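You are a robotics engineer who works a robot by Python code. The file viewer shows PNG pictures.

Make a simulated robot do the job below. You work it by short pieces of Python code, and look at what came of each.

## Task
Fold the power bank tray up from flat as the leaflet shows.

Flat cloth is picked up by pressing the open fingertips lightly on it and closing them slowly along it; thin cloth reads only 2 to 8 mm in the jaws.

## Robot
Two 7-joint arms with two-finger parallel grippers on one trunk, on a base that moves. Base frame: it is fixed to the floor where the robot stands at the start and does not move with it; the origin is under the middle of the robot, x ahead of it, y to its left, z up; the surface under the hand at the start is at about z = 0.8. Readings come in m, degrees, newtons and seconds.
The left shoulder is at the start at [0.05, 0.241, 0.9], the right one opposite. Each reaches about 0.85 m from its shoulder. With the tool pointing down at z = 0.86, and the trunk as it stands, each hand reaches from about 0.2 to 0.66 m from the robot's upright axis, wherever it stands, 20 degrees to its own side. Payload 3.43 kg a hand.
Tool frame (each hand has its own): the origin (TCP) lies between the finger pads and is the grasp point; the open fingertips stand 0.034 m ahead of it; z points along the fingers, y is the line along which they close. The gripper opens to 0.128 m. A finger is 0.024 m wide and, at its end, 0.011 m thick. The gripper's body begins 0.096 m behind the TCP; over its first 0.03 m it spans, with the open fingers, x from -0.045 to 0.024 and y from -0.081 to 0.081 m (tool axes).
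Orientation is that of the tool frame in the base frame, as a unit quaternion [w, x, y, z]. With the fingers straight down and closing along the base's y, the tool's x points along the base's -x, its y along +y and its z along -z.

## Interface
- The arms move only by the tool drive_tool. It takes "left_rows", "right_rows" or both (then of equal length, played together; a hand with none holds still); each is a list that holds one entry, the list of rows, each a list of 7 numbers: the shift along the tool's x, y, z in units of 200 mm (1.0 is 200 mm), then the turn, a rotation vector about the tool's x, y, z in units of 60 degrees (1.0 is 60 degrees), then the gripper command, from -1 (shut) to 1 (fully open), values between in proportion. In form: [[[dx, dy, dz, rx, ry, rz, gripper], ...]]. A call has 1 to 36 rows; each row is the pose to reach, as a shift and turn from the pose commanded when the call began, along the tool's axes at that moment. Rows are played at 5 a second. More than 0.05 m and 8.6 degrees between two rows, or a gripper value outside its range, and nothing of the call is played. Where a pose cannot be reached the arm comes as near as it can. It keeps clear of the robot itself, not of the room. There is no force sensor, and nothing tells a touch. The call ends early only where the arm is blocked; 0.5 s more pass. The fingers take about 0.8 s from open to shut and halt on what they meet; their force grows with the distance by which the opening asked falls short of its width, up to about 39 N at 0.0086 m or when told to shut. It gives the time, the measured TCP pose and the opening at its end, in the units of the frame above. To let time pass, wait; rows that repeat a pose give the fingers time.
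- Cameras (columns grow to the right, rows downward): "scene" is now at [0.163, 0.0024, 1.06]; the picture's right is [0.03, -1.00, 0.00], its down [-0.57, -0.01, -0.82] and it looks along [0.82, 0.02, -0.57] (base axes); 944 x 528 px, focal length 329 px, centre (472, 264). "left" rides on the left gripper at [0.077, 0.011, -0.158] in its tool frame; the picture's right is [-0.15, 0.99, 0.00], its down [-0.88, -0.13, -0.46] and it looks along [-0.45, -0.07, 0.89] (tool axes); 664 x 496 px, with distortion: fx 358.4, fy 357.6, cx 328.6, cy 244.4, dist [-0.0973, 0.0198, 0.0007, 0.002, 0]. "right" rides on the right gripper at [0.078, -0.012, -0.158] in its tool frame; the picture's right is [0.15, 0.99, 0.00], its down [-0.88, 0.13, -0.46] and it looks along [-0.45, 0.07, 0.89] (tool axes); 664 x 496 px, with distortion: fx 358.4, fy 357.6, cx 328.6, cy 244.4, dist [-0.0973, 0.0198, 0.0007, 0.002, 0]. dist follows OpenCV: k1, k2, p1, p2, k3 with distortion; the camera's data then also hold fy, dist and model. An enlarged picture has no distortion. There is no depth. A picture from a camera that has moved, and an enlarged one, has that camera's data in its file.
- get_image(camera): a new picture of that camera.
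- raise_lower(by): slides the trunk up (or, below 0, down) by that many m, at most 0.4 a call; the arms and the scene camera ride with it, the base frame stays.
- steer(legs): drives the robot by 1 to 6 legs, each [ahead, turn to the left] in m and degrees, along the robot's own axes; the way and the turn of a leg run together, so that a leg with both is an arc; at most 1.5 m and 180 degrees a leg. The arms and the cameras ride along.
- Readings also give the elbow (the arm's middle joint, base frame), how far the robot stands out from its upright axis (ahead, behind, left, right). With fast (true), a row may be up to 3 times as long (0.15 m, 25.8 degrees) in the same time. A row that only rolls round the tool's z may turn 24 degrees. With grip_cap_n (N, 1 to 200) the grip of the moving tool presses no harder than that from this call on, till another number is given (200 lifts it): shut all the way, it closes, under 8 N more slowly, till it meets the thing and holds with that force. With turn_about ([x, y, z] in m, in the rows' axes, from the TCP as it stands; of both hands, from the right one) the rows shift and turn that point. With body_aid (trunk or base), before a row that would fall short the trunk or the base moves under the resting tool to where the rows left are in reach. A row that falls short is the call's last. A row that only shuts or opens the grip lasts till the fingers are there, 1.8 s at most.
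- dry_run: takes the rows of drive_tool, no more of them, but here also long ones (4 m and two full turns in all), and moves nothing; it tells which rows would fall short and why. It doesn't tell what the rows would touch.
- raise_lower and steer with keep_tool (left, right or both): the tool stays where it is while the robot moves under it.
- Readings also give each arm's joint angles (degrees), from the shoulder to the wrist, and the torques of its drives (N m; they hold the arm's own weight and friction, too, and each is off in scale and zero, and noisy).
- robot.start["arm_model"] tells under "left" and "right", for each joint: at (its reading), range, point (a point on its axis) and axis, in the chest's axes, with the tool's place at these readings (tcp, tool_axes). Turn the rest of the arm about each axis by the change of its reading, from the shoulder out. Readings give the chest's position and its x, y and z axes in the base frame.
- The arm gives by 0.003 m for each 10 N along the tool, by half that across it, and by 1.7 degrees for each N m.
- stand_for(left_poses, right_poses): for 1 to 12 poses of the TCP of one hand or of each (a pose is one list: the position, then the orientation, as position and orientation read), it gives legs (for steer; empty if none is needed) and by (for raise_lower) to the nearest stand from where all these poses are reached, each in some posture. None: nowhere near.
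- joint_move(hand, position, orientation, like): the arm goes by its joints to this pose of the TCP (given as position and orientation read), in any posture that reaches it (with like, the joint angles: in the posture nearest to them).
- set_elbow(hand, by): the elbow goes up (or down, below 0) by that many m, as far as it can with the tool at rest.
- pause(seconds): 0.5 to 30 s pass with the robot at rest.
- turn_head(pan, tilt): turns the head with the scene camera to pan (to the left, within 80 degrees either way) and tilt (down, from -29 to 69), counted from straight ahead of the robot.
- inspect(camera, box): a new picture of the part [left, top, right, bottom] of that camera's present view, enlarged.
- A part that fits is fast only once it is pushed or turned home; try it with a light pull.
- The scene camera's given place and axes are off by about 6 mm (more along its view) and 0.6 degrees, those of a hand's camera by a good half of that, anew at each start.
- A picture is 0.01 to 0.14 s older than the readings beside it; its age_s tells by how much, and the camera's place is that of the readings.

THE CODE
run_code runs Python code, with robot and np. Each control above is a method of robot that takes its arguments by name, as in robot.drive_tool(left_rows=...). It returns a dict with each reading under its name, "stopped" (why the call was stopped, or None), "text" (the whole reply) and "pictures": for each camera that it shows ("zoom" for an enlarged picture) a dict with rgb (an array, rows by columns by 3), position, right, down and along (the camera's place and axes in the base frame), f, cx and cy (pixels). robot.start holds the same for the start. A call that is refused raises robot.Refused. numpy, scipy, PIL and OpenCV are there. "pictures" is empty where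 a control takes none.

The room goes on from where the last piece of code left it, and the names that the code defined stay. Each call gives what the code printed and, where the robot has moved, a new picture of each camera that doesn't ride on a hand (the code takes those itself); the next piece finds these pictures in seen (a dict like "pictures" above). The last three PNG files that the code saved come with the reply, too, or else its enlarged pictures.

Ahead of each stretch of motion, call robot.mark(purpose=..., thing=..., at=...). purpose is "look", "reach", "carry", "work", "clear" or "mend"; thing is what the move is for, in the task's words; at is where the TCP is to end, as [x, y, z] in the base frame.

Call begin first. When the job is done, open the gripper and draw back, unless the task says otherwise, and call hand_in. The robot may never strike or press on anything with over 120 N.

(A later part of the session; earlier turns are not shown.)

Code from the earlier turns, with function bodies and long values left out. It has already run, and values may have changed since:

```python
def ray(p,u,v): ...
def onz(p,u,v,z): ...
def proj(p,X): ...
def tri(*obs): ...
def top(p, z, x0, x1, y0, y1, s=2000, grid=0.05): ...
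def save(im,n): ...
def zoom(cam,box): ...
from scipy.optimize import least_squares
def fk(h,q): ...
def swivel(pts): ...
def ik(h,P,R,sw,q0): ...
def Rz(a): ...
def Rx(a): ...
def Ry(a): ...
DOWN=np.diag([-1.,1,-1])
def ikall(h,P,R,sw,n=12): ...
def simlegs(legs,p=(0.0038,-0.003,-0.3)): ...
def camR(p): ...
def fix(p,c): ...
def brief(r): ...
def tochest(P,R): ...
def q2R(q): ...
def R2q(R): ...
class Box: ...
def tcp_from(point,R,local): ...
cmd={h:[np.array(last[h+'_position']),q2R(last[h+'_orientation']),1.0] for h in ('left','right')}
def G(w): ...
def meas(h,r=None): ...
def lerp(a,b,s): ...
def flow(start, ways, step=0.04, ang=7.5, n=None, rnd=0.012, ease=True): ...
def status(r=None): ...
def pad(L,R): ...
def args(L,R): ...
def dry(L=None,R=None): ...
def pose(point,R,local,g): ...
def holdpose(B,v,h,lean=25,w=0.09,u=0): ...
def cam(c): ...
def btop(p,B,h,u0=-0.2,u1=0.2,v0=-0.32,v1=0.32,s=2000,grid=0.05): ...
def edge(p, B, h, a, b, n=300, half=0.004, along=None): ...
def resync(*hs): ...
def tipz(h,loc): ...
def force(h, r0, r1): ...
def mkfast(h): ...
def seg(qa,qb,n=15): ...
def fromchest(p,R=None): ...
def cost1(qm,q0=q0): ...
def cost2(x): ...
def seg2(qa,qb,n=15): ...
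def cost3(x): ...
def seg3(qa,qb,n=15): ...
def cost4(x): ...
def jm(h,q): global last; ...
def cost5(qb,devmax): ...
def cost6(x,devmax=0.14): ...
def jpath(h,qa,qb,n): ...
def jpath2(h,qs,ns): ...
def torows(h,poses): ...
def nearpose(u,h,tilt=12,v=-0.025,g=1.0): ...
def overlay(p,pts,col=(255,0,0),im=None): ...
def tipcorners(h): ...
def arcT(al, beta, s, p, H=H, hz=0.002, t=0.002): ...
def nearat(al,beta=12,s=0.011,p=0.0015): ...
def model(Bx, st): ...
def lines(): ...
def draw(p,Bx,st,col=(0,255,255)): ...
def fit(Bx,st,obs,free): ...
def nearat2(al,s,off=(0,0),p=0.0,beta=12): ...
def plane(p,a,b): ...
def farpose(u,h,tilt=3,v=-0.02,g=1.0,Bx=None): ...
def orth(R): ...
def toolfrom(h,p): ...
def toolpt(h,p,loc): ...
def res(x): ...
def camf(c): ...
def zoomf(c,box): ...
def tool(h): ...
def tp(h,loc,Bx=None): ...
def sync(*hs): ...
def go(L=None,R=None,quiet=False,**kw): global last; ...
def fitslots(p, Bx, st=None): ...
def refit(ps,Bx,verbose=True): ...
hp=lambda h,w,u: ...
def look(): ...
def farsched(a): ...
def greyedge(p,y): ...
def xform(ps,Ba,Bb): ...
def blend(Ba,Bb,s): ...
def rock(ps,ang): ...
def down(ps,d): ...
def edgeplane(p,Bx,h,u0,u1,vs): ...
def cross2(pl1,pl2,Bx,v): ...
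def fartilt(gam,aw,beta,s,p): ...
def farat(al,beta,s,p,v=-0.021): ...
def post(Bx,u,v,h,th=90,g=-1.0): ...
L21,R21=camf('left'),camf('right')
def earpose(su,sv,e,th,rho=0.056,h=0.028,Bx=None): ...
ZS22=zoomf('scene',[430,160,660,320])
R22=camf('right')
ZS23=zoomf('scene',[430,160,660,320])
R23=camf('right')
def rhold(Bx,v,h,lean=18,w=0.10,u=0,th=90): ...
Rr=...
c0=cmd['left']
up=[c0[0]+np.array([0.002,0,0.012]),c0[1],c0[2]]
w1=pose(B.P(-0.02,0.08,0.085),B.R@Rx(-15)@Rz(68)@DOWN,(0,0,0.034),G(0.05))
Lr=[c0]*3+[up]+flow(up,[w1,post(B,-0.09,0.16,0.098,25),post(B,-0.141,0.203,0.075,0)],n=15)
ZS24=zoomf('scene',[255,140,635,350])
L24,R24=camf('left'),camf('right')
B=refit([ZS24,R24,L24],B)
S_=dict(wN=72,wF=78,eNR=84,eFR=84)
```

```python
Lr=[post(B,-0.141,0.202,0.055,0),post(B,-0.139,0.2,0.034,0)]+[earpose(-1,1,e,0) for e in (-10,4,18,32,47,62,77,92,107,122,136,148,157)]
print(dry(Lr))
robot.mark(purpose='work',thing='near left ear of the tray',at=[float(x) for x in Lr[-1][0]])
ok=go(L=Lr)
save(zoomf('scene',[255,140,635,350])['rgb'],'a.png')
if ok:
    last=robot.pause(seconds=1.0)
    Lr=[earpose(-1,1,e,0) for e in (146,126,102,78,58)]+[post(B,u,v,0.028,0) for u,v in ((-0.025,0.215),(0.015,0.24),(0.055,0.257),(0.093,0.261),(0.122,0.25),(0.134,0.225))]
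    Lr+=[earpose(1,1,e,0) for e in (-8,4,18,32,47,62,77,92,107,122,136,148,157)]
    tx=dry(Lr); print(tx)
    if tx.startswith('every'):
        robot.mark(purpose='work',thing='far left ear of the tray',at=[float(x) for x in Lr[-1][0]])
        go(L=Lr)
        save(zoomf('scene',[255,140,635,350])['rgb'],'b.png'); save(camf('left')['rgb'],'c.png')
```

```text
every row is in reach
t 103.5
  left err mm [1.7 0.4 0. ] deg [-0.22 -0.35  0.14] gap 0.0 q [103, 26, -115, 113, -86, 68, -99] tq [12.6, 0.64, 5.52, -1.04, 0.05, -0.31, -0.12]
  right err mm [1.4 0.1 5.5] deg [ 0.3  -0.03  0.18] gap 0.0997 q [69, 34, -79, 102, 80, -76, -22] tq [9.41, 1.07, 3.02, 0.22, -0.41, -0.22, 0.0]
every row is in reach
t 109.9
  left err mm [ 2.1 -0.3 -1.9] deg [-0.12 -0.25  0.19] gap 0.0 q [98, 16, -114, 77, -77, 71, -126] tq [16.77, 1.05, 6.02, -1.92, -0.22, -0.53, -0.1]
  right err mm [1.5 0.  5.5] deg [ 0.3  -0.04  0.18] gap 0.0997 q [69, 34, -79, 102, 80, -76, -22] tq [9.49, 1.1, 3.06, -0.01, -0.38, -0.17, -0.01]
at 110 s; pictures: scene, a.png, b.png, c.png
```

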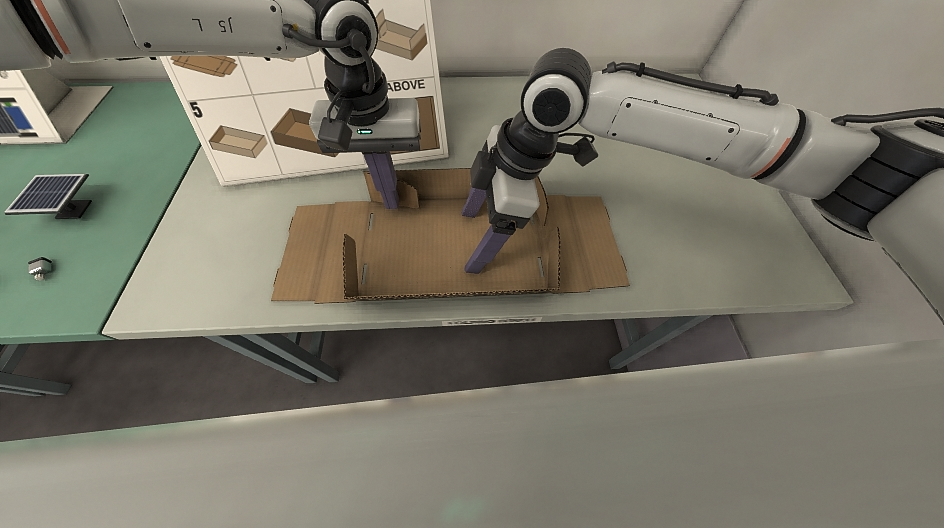

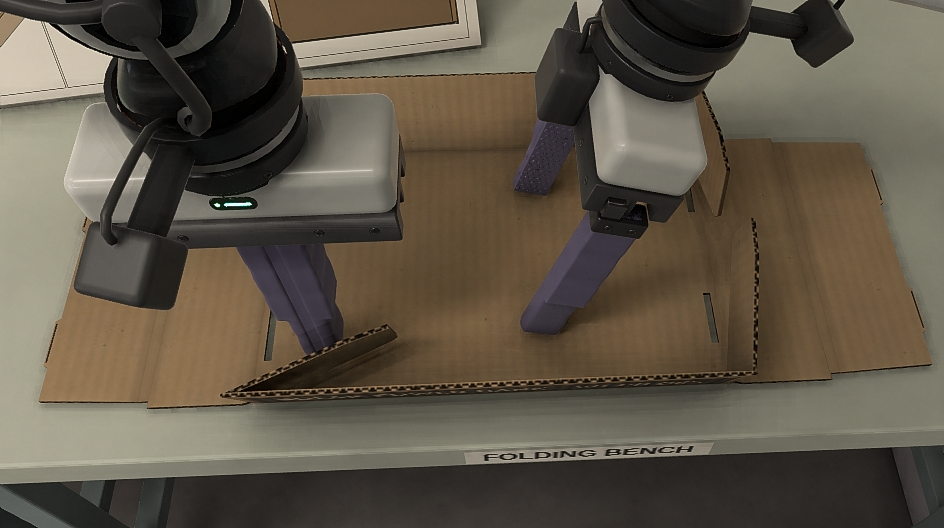

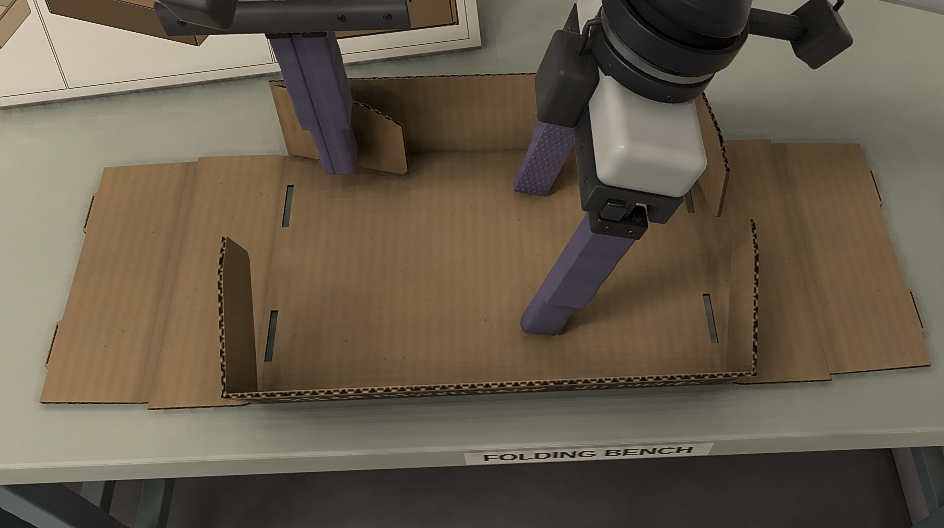

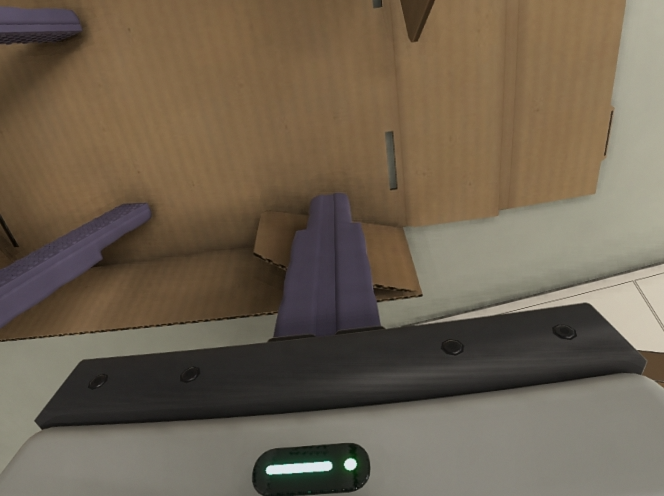

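```python
last=robot.pause(seconds=1.0)
B=refit([zoomf('scene',[255,140,635,350])],B)
LE,RF=0.1465,0.1255
def endpose(sv,v,h,beta,w,u=0.0,Bx=None,finger='outer'):
    # pad tip of the outer (or inner) finger at (u, sv*v, h); hand leaning outward by beta
    Bx=Bx or B; y=sv*w/2*(1 if finger=='outer' else -1)
    return pose(Bx.P(u,sv*v,h),Bx.R@Rx(-sv*beta)@DOWN,(0,y,0.034),G(w))
def endat(sv,al,beta,s,p,w=0.095):
    d,h=arcT(al,beta,s,p,H=RF,hz=0.0018,t=0.0015); return endpose(sv,LE-d,h,beta,w)
Lr=[earpose(1,1,e,0) for e in (147,127,104,82,62)]+[post(B,0.033,0.205,0.03,0),post(B,0.015,0.225,0.028,0,G(0.04))]
Lr+=[endpose(1,0.277,0.022,2.5,0.095,u=0.004),endpose(1,0.2775,0.016,2.8,0.095),endpose(1,0.2775,0.012,2.8,0.095),endpose(1,0.2775,0.008,2.8,0.095)]
Rr=[cmd['right']]*6+[down(cmd['right'],0.0015)]
print(dry(Lr,Rr))
robot.mark(purpose='reach',thing='left end wall of the tray',at=[float(x) for x in endpose(1,0.272,0,3,0.095)[0]])
go(L=Lr,R=Rr)
L25=camf('left'); ZS25=zoomf('scene',[255,140,635,350]); B=refit([ZS25,L25],B)
print('edge v',[round(edge(L25,B,0.003,(u,0.26),(u,0.285))[1],4) for u in (-0.085,-0.025)],'tips',tp('left',(0,0.0475,0.034)),tp('left',(0,-0.0475,0.034)))
S_=dict(wN=72,wF=78,eNR=84,eFR=84,eNL=84,eFL=84); save(draw(ZS25,B,S_),'a.png'); save(draw(L25,B,S_),'b.png')
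```

```text
box [0.6313 0.1478] -4.65 from 3 slots, res mm [[-0.1, -0.5], [-0.3, 0.2], [0.4, 0.3]]
every row is in reach
t 113.3
  left err mm [ 0.6  1.  -1.8] deg [ 0.12 -0.55  0.23] gap 0.0948 q [102, 44, -119, 102, -84, 66, -128] tq [13.95, 0.23, 5.87, -0.84, -0.13, -0.32, -0.01]
  right err mm [1.5 0.1 7.1] deg [ 0.31 -0.04  0.18] gap 0.0997 q [69, 34, -79, 102, 80, -76, -22] tq [8.77, 1.06, 2.3, 0.02, -0.47, -0.22, -0.01]
box [0.6316 0.1476] -4.68 from 4 slots, res mm [[-0.2, -0.3], [-0.8, 0.3], [0.2, 0.6], [0.9, -0.6]]
edge v [np.float64(0.2713), np.float64(0.2717)] tips [0.0002 0.2788 0.0064] [0.0006 0.1839 0.0107]
at 113 s; pictures: scene, a.png, b.png
```

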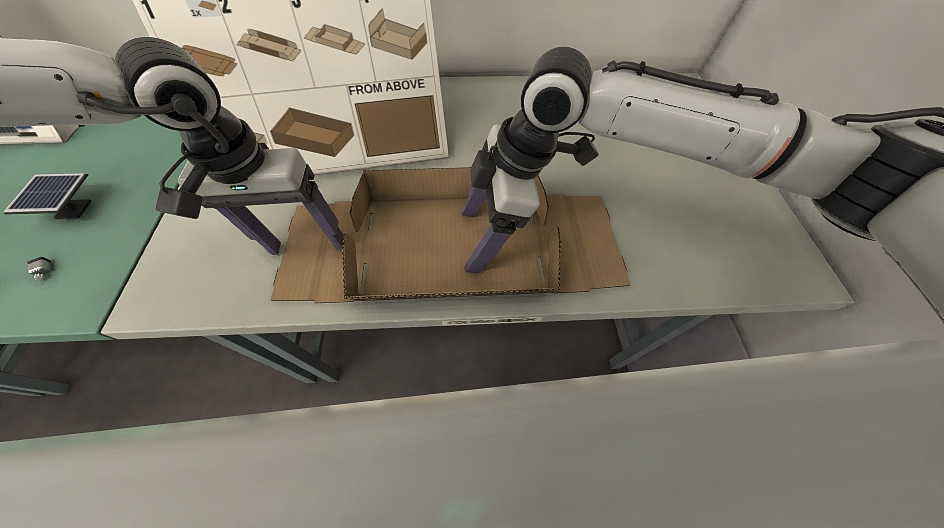

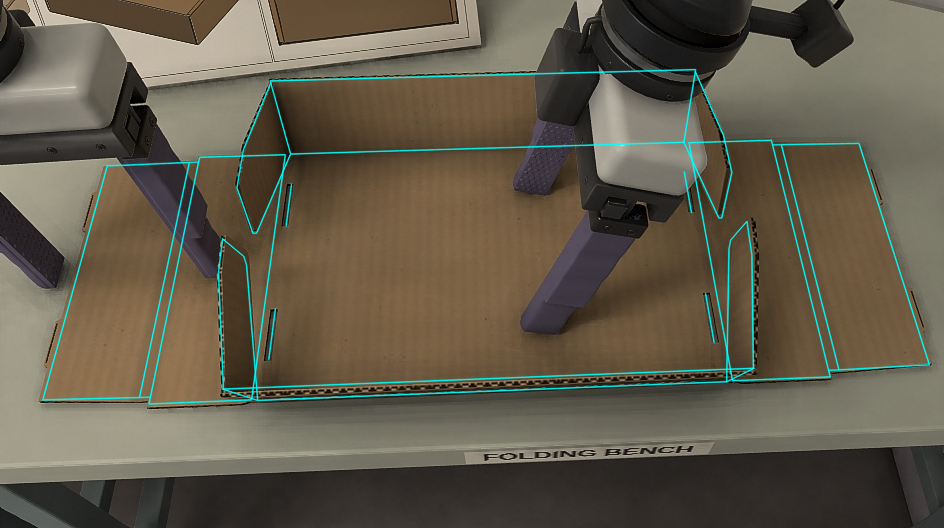

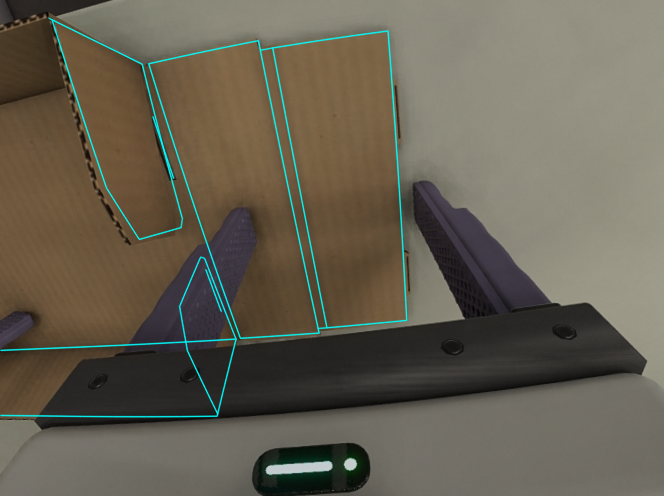

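```python
sync('left')
Lr=[endpose(1,0.277,0.002,2.8,0.095),endpose(1,0.2755,-0.0005,2.9,0.095),endpose(1,0.273,-0.0008,3.0,0.095),endpose(1,0.270,-0.0008,3.3,0.095),endpose(1,0.267,-0.0008,3.7,0.095),endpose(1,0.264,-0.0008,4.1,0.095)]
ok=go(L=Lr)
t_=tp('left',(0,0.0475,0.034)); print('tips',t_,tp('left',(0,-0.0475,0.034)))
L26=camf('left'); print('edge v',[round(edge(L26,B,0.003,(u,0.26),(u,0.285))[1],4) for u in (-0.085,-0.025)])
save(zoomf('scene',[250,215,330,275])['rgb'],'a.png')
def endsched(sv,a): return endat(sv,a,np.interp(a,[0,30,60,85],[4.1,5,8,2]),np.interp(a,[0,35,80],[0.0005,0.001,0.016]),np.interp(a,[0,25,40,60],[0.008,0.008,0.0055,0.003]))
if ok and t_[2]<0.0018 and t_[1]>0.2685:
    robot.mark(purpose='work',thing='left end wall of the tray',at=[float(x) for x in endsched(1,88)[0]])
    go(L=[endsched(1,a) for a in (0.8,2,3.5,5.5,8,11,14,17,20)])
    print('tips',tp('left',(0,0.0475,0.034)))
    save(zoomf('scene',[230,180,390,310])['rgb'],'b.png'); save(camf('left')['rgb'],'c.png')
```

```text
t 115.0
  left err mm [1.7 5.  2.5] deg [ 1.08 -0.03  0.21] gap 0.0966 q [101, 42, -119, 101, -83, 65, -128] tq [12.56, -3.28, 8.29, 2.44, 2.35, -3.47, -0.03]
  right err mm [ 0.2 -2.   7.4] deg [-0.02  0.08  0.26] gap 0.0997 q [69, 34, -79, 102, 80, -76, -22] tq [7.35, 0.33, 1.9, 0.51, -0.39, 0.4, 0.04]
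tips [0.0011 0.2698 0.0026] [0.0014 0.175  0.0076]
edge v [np.float64(0.2699), np.float64(0.2705)]
at 115 s; pictures: scene, a.png
```

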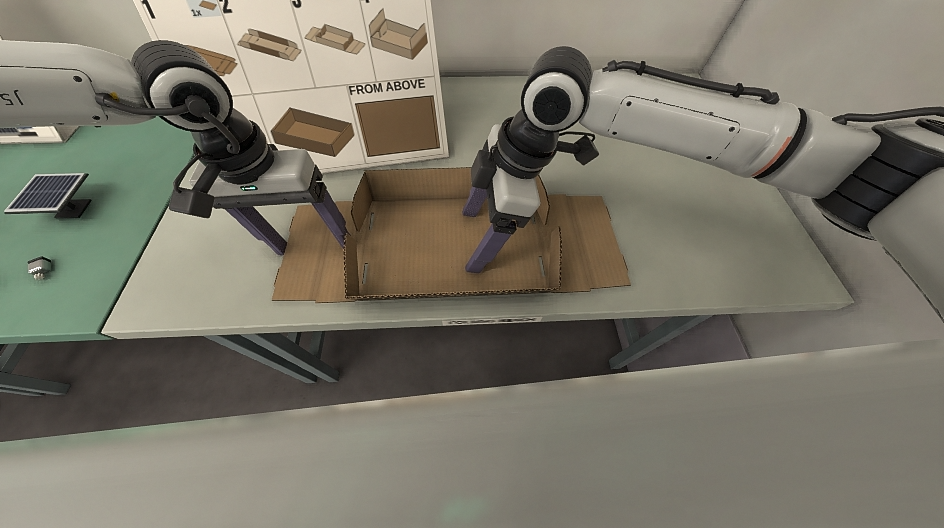

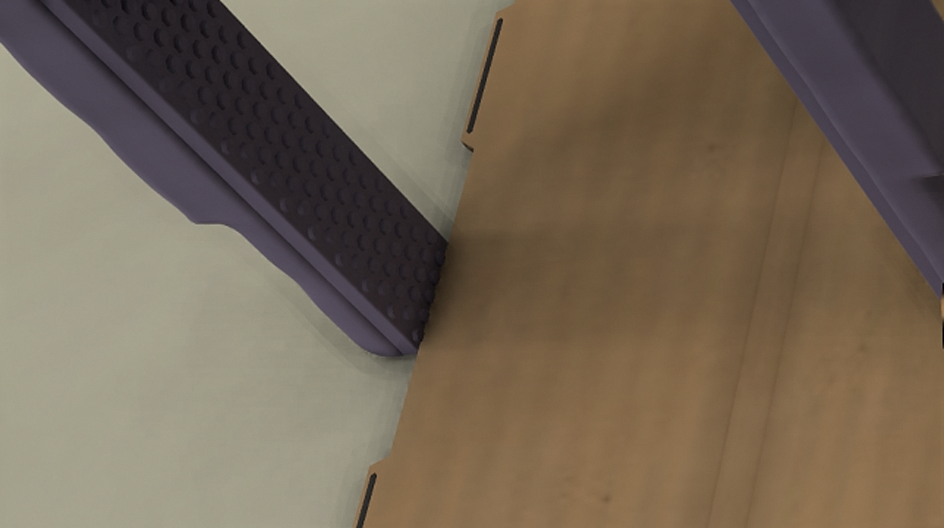

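```python
robot.mark(purpose='work',thing='left end wall of the tray',at=[float(x) for x in endsched(1,88)[0]])
go(L=[endsched(1,a) for a in (0.8,2,3.5,5.5,8,11,14,17,20)])
print('tips',tp('left',(0,0.0475,0.034)))
save(zoomf('scene',[230,180,390,310])['rgb'],'b.png'); save(camf('left')['rgb'],'c.png')
```

```text
t 117.3
  left err mm [ 1.   3.5 -0.7] deg [ 0.5  -0.07 -0.05] gap 0.0961 q [105, 43, -116, 102, -79, 69, -129] tq [13.28, -1.43, 7.64, 0.92, 1.77, -1.98, -0.05]
  right err mm [ 0.4 -3.2  7.2] deg [-0.01  0.08  0.26] gap 0.0997 q [69, 34, -79, 102, 80, -76, -22] tq [7.59, -0.28, 1.51, 0.66, -0.17, 0.33, 0.03]
tips [0.0007 0.2608 0.0429]
at 117 s; pictures: scene, b.png, c.png
```

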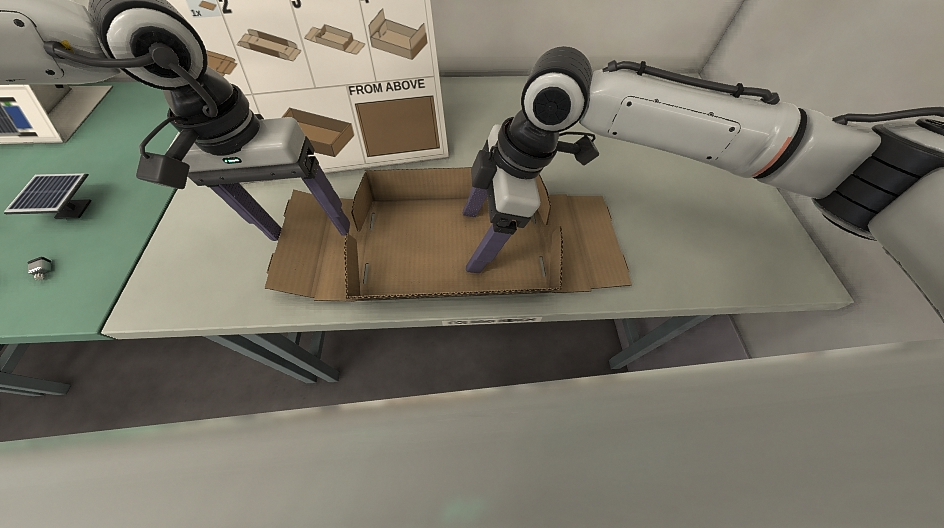

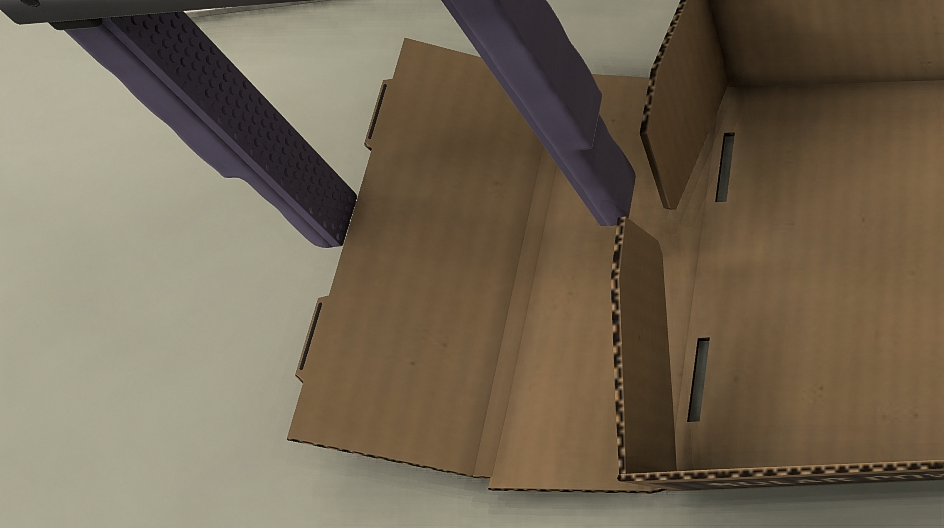

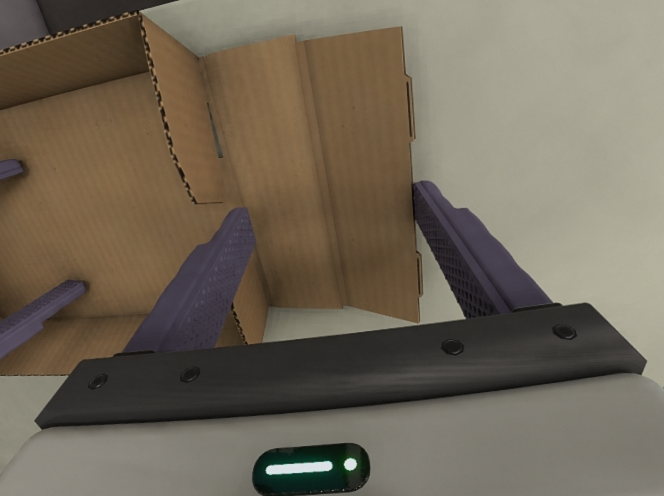

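```python
Zs=zoomf('scene',[230,180,390,310]); L27=camf('left'); B=refit([Zs,L27,zoomf('scene',[255,140,635,350])],B)
def fitang(Bx,st,obs,free):
    def mk(x): s=dict(st); s.update(dict(zip(free,x))); return s
    def f(x):
        s=mk(x); M=model(Bx,s); r=[proj(p,M[k])-uv for p,k,uv in obs]
        for e in 'LR':
            if 'h2'+e in free and 'h3'+e in free: r.append([0.05*(s['h2'+e]-s['h3'+e])])
        return np.concatenate(r)
    r=least_squares(f,[st.get(k,0) for k in free]); s=mk(r.x); print({k:round(float(s[k]),1) for k in free},'res',np.round(r.fun).astype(int).tolist()); return s
S_=fitang(B,S_,[(Zs,'iNL',(287,437)),(Zs,'iFL',(405,38)),(Zs,'o1NL',(488,488)),(L27,'iNL',(402,27)),(L27,'o1NL',(296,35)),(L27,'iFL',(420,322))],['h1L','h2L','h3L'])
print(tp('left',(0,0.048,0.034)))
```

```text
box [0.6315 0.1454] -4.54 from 5 slots, res mm [[-0.3, 0.1], [0.2, 0.1], [-0.1, -0.5], [-0.3, 0.1], [0.4, 0.2]]
{'h1L': 9.2, 'h2L': 17.4, 'h3L': 2.4} res [3, 1, 1, 1, 2, -6, -1, -1, -1, 2, -2, 0, 1]
[0.0012 0.2635 0.0428]
at 117 s; pictures: 360_zoom.png, 362_zoom.png
```

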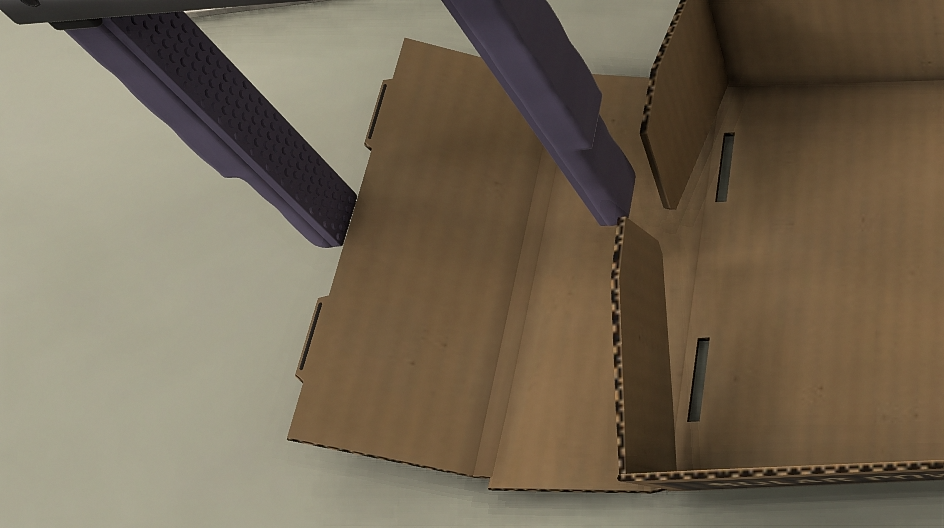

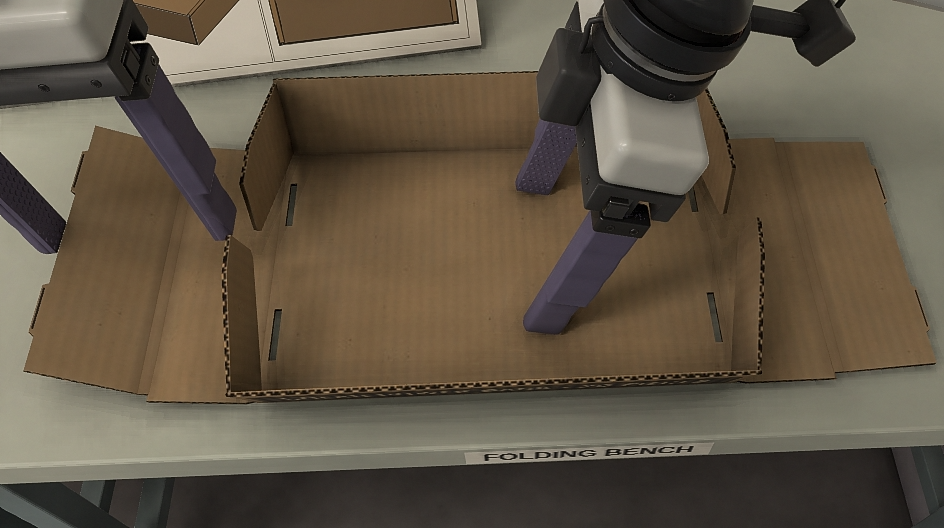

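```python
def innerat(sv,th,ax,beta=5,w=0.095,psi=17):
    a=np.radians(th); f=np.radians(th-psi)
    v=0.2075+0.064*np.cos(a)-ax*np.cos(f); h=0.0018+0.064*np.sin(a)-ax*np.sin(f)
    return endpose(sv,v,h,beta,w)
c=B.inv(cmd['left'][0]+cmd['left'][1]@[0,0.0475,0.034]); print(c)
Lr=[endpose(1,c[1]-0.0035,c[2]-0.0005,5,0.095),endpose(1,c[1]-0.007,c[2]-0.001,5,0.095)]+[innerat(1,t,0.0065) for t in (43,49,56,64,72,80,88,96,103)]
print([np.round(B.inv(p[0]+p[1]@[0,0.0475,0.034])[1:],4).tolist() for p in Lr])
go(L=Lr)
print('tips',tp('left',(0,0.0475,0.034)))
save(zoomf('scene',[230,180,390,310])['rgb'],'b.png'); save(camf('left')['rgb'],'c.png')
```

```text
[0.0005 0.2591 0.0432]
[[0.2556, 0.0427], [0.2521, 0.0422], [0.2485, 0.0426], [0.244, 0.0467], [0.2382, 0.0508], [0.2311, 0.0546], [0.2235, 0.0573], [0.2157, 0.059], [0.2076, 0.0596], [0.1996, 0.0591], [0.1926, 0.0577]]
t 119.9
  left err mm [ 1.  -1.4  3.2] deg [ 0.38 -0.1  -0.24] gap 0.0951 q [106, 33, -114, 101, -76, 69, -121] tq [12.28, 0.64, 5.78, -0.9, 0.56, -0.75, -0.06]
  right err mm [ 0.3 -3.4  7.1] deg [0.07 0.06 0.26] gap 0.0997 q [69, 34, -79, 102, 80, -76, -22] tq [7.77, 0.12, 1.53, 0.62, -0.16, 0.24, 0.06]
tips [0.0013 0.1916 0.0612]
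at 120 s; pictures: scene, b.png, c.png
```

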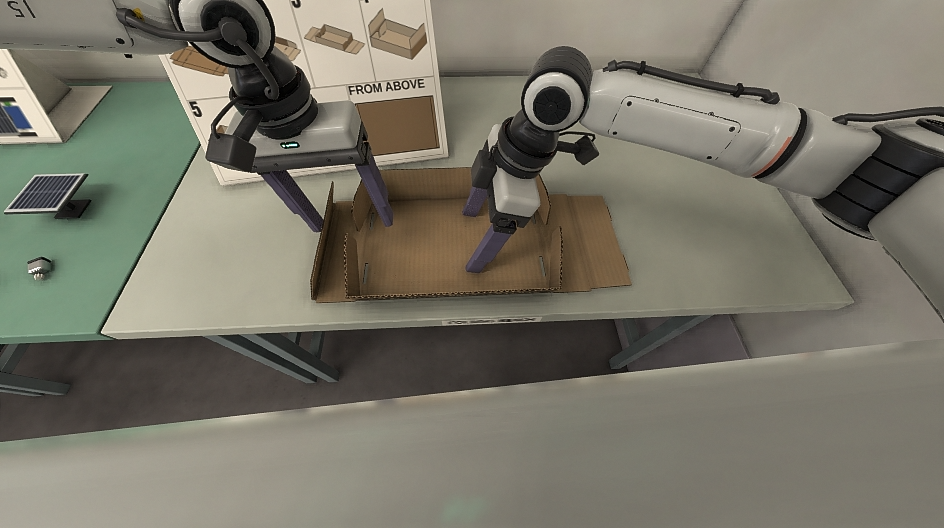

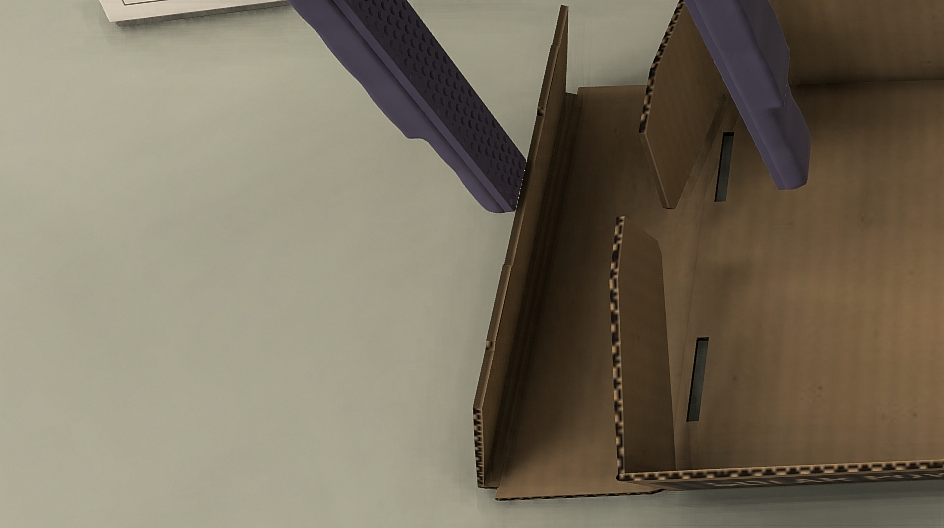

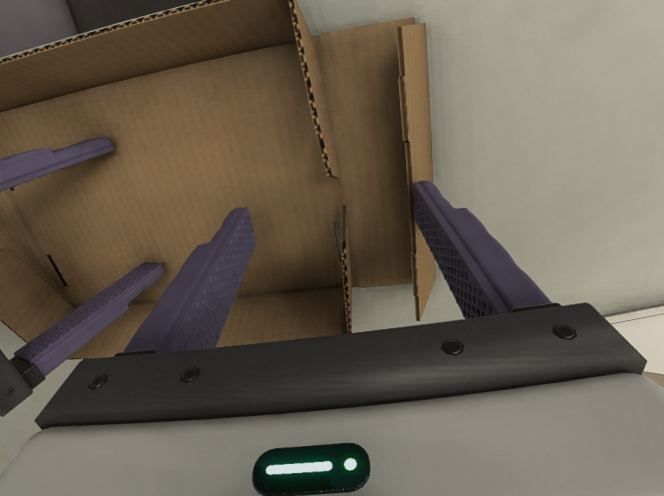

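```python
Zl=zoomf('left',[370,150,470,240]); save(Zl['rgb'],'a.png')
Zs=zoomf('scene',[290,205,350,245]); save(Zs['rgb'],'b.png')
Zs2=zoomf('scene',[290,275,350,310]); save(Zs2['rgb'],'c.png')
Zs=zoomf('scene',[230,180,390,310]); L28=camf('left')
S_=fitang(B,dict(S_,h1L=0,h2L=60,h3L=45),[(Zs,'iNL',(483,408)),(Zs,'iFL',(568,7)),(Zs,'o1NL',(497,497)),(L28,'iNL',(398,29)),(L28,'o1NL',(415,18))],['h1L','h2L','h3L'])
print(B.inv(model(B,S_)['iNL']))
```

```text
{'h1L': -2.1, 'h2L': 48.0, 'h3L': 65.5} res [1, 0, 1, -1, 3, -2, 2, -3, 2, 2, -1]
[-0.0905  0.191   0.059 ]
at 120 s; pictures: a.png, b.png, c.png
```

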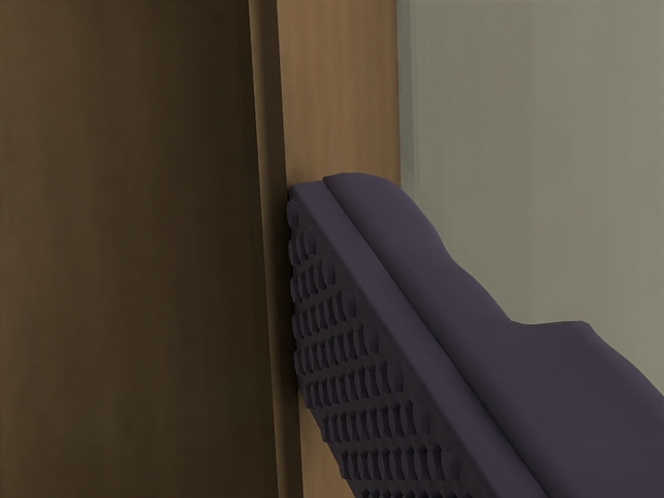

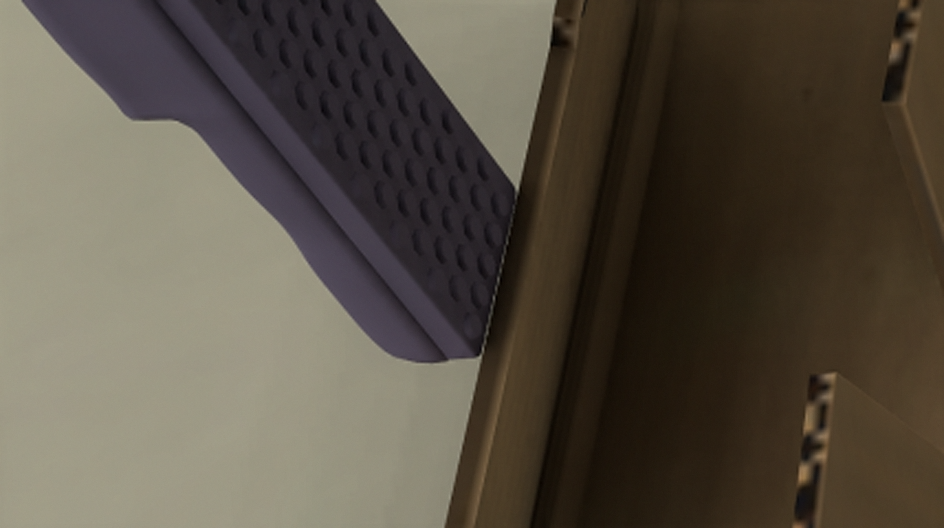

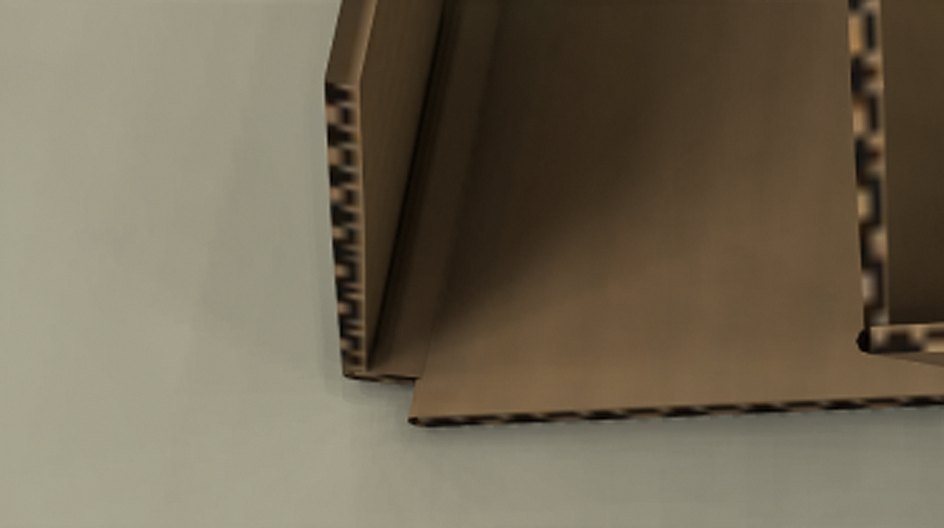

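```python
def center(sv,v,h,w,beta=0,u=0.0,Bx=None):
    Bx=Bx or B; return pose(Bx.P(u,sv*v,h),Bx.R@Rx(-sv*beta)@DOWN,(0,0,0.034),G(w))
Lr=[innerat(1,98,0.0055),innerat(1,90,0.005),endpose(1,0.212,0.066,4,0.095),endpose(1,0.216,0.083,3,0.095),center(1,0.19,0.092,0.08,1),center(1,0.213,0.088,0.078),center(1,0.224,0.075,0.078),center(1,0.225,0.066,0.078)]
robot.mark(purpose='reach',thing='left end wall of the tray',at=[float(x) for x in center(1,0.222,0.022,0.078)[0]])
go(L=Lr)
Zs=zoomf('scene',[230,180,390,310]); L29=camf('left'); B=refit([Zs,L29,zoomf('scene',[255,140,635,350])],B)
save(Zs['rgb'],'b.png'); save(L29['rgb'],'c.png')
```

```text
t 122.0
  left err mm [ 0.3 -2.1  1.1] deg [-0.21  0.27 -0.3 ] gap 0.0779 q [109, 41, -117, 102, -78, 73, -127] tq [13.42, -0.28, 5.99, -1.77, -0.17, -0.25, 0.0]
  right err mm [ 0.3 -3.3  7.2] deg [0.08 0.06 0.26] gap 0.0997 q [69, 34, -79, 102, 80, -76, -22] tq [7.61, -0.22, 1.53, 0.46, -0.15, 0.21, 0.01]
box [0.6315 0.1454] -4.53 from 5 slots, res mm [[-0.3, 0.1], [0.5, 0.1], [-0.1, -0.5], [-0.5, 0.2], [0.5, 0.2]]
at 122 s; pictures: scene, b.png, c.png
```

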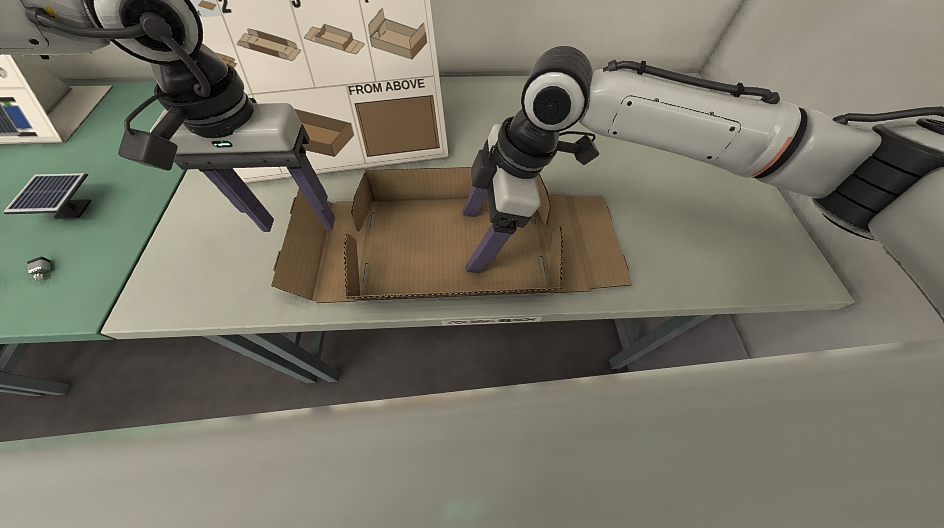

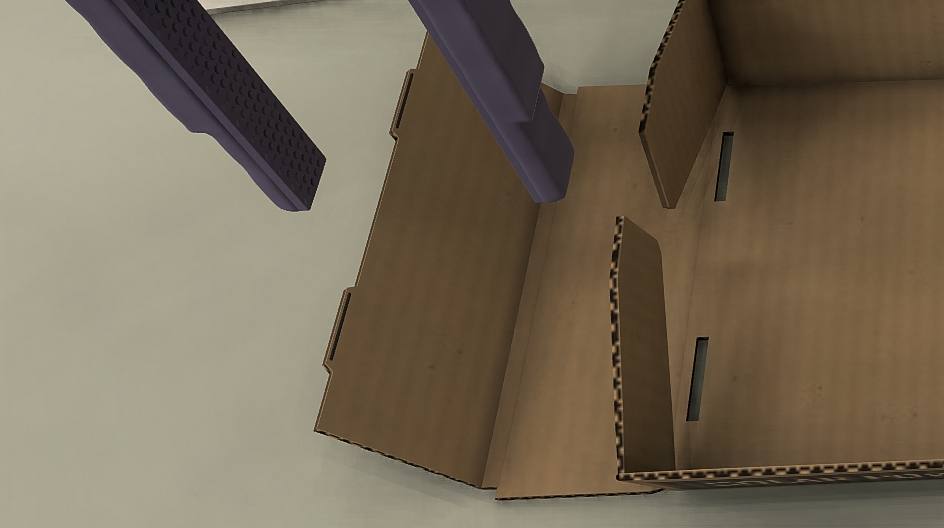

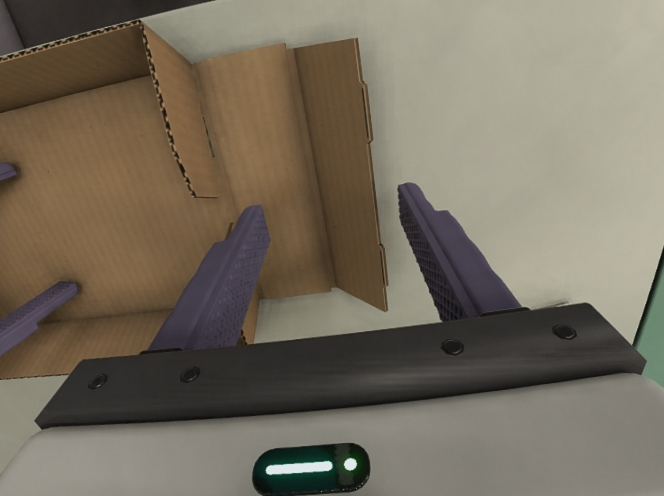

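```python
sync('left')
Lr=[center(1,0.225,0.05,0.078),center(1,0.225,0.033,0.078),center(1,0.224,0.024,0.07),center(1,0.221,0.022,0.05),center(1,0.217,0.022,0.03),center(1,0.2145,0.022,0.012),center(1,0.2135,0.022,0.0),center(1,0.2135,0.022,0.0)]
ok=go(L=Lr,grip_cap_n=25)
def liftat(sv,al,w=0.0):
    a=np.radians(al); b=np.radians(al+np.interp(al,[0,90],[12,2]))
    return center(sv,LE+0.061*np.cos(a)+0.0065*np.cos(b),0.0018+0.061*np.sin(a)+0.0065*np.sin(b)+0.0189,w)
save(zoomf('scene',[230,150,390,310])['rgb'],'a.png')
if ok and last['left_finger_gap']<0.006:
    robot.mark(purpose='work',thing='left end wall of the tray',at=[float(x) for x in liftat(1,88)[0]])
    go(L=[liftat(1,a) for a in (4,12,22,33,44,55,66,76,84,88)])
    save(zoomf('scene',[270,130,470,320])['rgb'],'b.png'); save(camf('left')['rgb'],'c.png')
```

```text
t 124.0
  left err mm [ 1.  3. -1.] deg [ 0.   -0.24  0.12] gap 0.0369 q [104, 39, -119, 102, -83, 68, -124] tq [13.49, -0.34, 6.22, -1.32, -0.09, -0.68, -0.08]
  right err mm [ 0.3 -3.3  7.1] deg [0.07 0.06 0.26] gap 0.0997 q [69, 34, -79, 102, 80, -76, -22] tq [7.46, -0.21, 1.53, 0.3, -0.11, 0.19, -0.01]
at 124 s; pictures: scene, a.png
```

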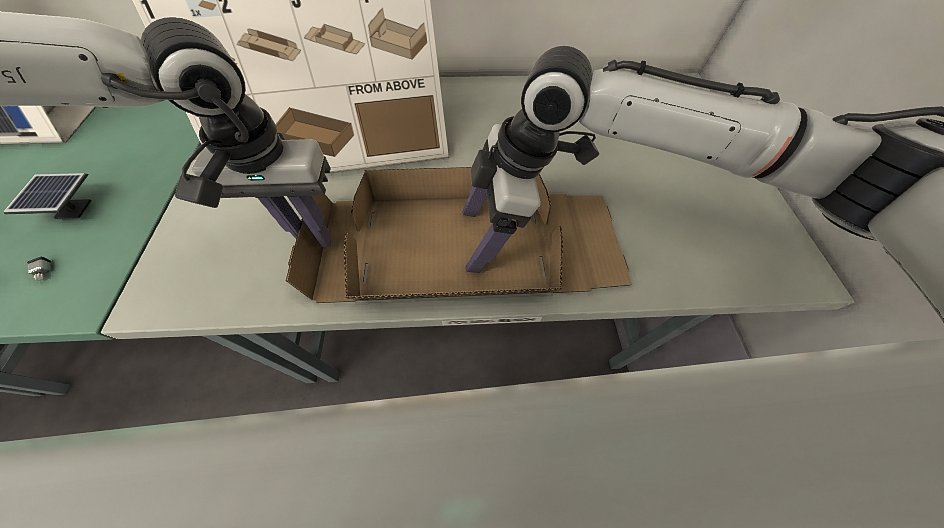

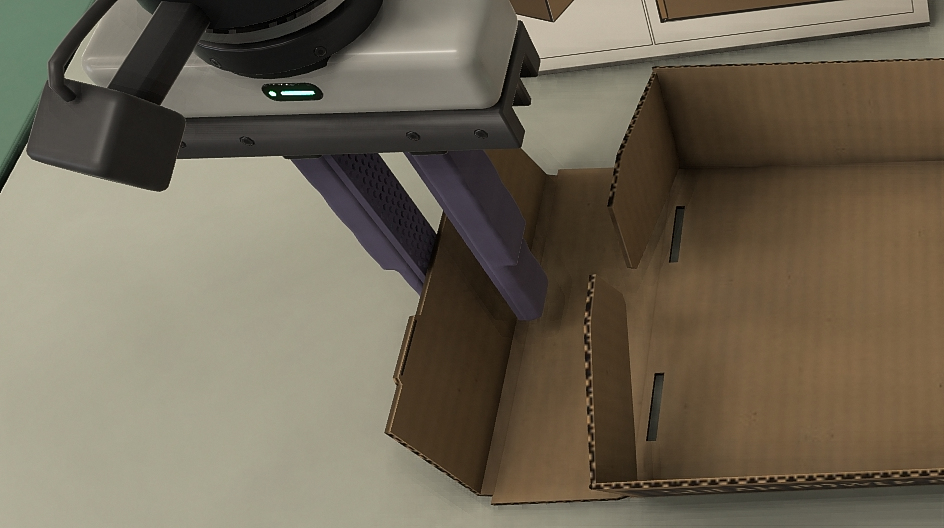

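```python
last=robot.pause(seconds=0.6); print(last['left_finger_gap'])
print('left err',np.round((tool('left')[0]-cmd['left'][0])*1000,1),tp('left',(0,0,0.034)))
save(zoomf('scene',[230,150,390,310])['rgb'],'a.png')
if last['left_finger_gap']<0.006:
    robot.mark(purpose='work',thing='left end wall of the tray',at=[float(x) for x in liftat(1,88)[0]])
    go(L=[liftat(1,a) for a in (4,12,22,33,44,55,66,76,84,88)])
    save(zoomf('scene',[270,130,470,320])['rgb'],'b.png'); save(camf('left')['rgb'],'c.png')
```

```text
0.0022
left err [-0.1  0.3 -1.8] [-0.      0.2135  0.0202]
t 128.1
  left err mm [ 1.9  5.1 -3. ] deg [ 0.35 -0.26  0.13] gap 0.0024 q [109, 31, -113, 101, -76, 75, -118] tq [16.41, 0.31, 8.44, -2.2, 0.25, -1.28, -0.11]
  right err mm [ 1.  -1.   5.8] deg [ 0.31 -0.1   0.05] gap 0.0997 q [69, 34, -79, 102, 80, -76, -22] tq [7.66, 0.83, 1.37, 0.24, -0.27, -0.42, -0.03]
at 128 s; pictures: scene, a.png, b.png, c.png
```

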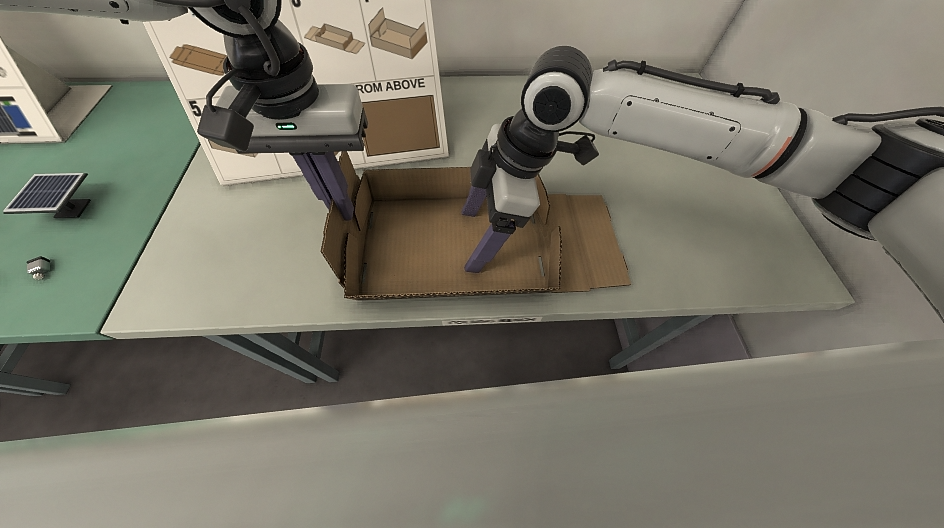

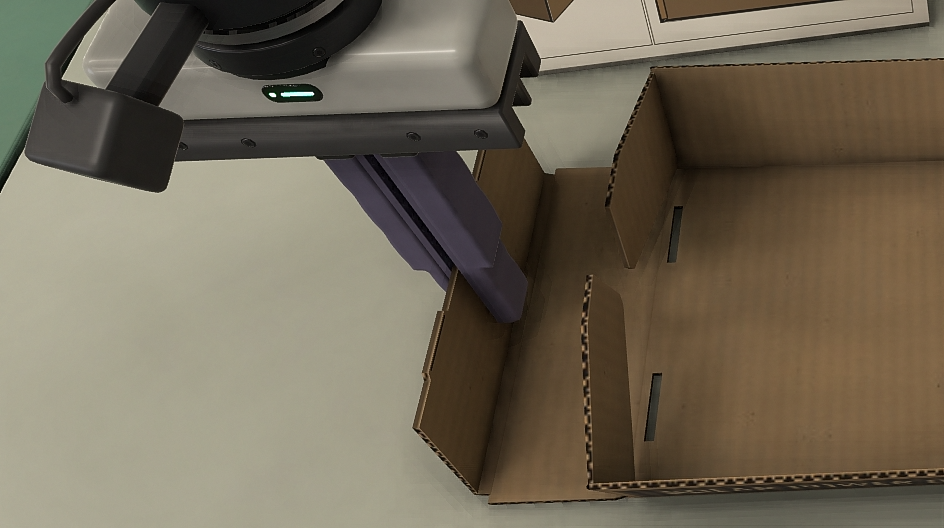

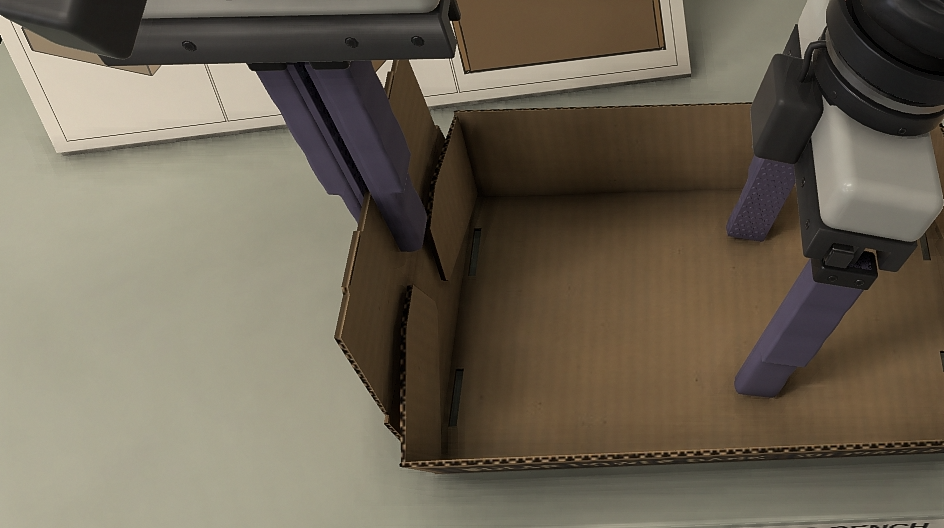

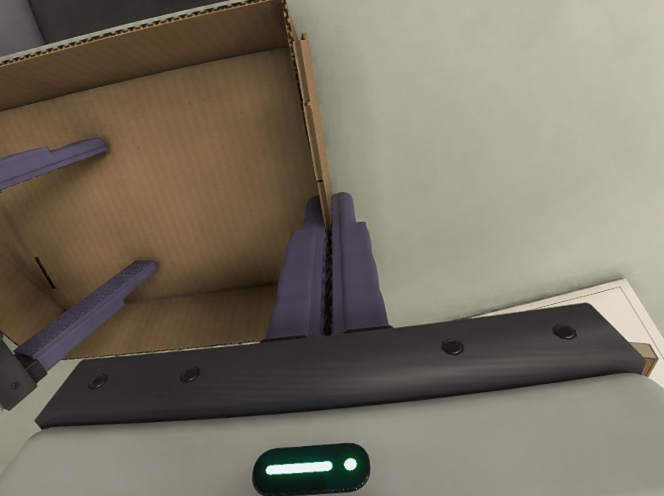

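```python
B=refit([zoomf('scene',[255,140,635,350]),camf('right')],B)
print('left tip',tp('left',(0,0,0.034)),'cmd',B.inv(cmd['left'][0]+cmd['left'][1]@[0,0,0.034]))
def strad(sv,h,w=0.095,vo=0.1508,beta=-1.5):   # outer pad just outside the end wall, inner fingertip at height h
    return endpose(sv,vo-w,h,beta,w,finger='inner')
Lr=[center(1,0.152,0.086,0.02),center(1,0.151,0.086,0.05),center(1,0.148,0.085,0.08),center(1,0.135,0.084,0.095),center(1,0.118,0.082,0.095),strad(1,0.075,vo=0.155),strad(1,0.055,vo=0.153),strad(1,0.033,vo=0.152),strad(1,0.015),strad(1,0.005),strad(1,-0.0005),strad(1,-0.003)]
robot.mark(purpose='reach',thing='floor of the tray (hold it, end wall up)',at=[float(x) for x in Lr[-1][0]])
print(dry(Lr))
go(L=Lr,grip_cap_n=200)
print('left tips',tp('left',(0,0.0475,0.034)),tp('left',(0,-0.0475,0.034)))
save(zoomf('scene',[270,130,470,320])['rgb'],'b.png'); save(camf('left')['rgb'],'c.png')
```

```text
box [0.632  0.1475] -4.64 from 3 slots, res mm [[-0.1, -0.5], [-0.2, 0.3], [0.2, 0.2]]
left tip [0.001  0.152  0.0851] cmd [-0.0006  0.1465  0.0882]
every row is in reach
STOPPED stopped in row 10 (left hand): the arm was blocked; the commanded pose is now the measured one
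t 131.1
  left err mm [0. 0. 0.] deg [0. 0. 0.] gap 0.1001 q [106, 18, -115, 94, -78, 77, -112] tq [10.67, -0.06, 5.06, -0.73, 0.54, -1.63, -0.09]
  right err mm [0. 0. 0.] deg [0. 0. 0.] gap 0.0997 q [69, 34, -78, 101, 80, -76, -23] tq [10.31, -0.49, 4.71, 1.71, 0.35, -0.01, -0.03]
left tips [0.005  0.16   0.0627] [0.006  0.0658 0.051 ]
at 131 s; pictures: scene, b.png, c.png
```

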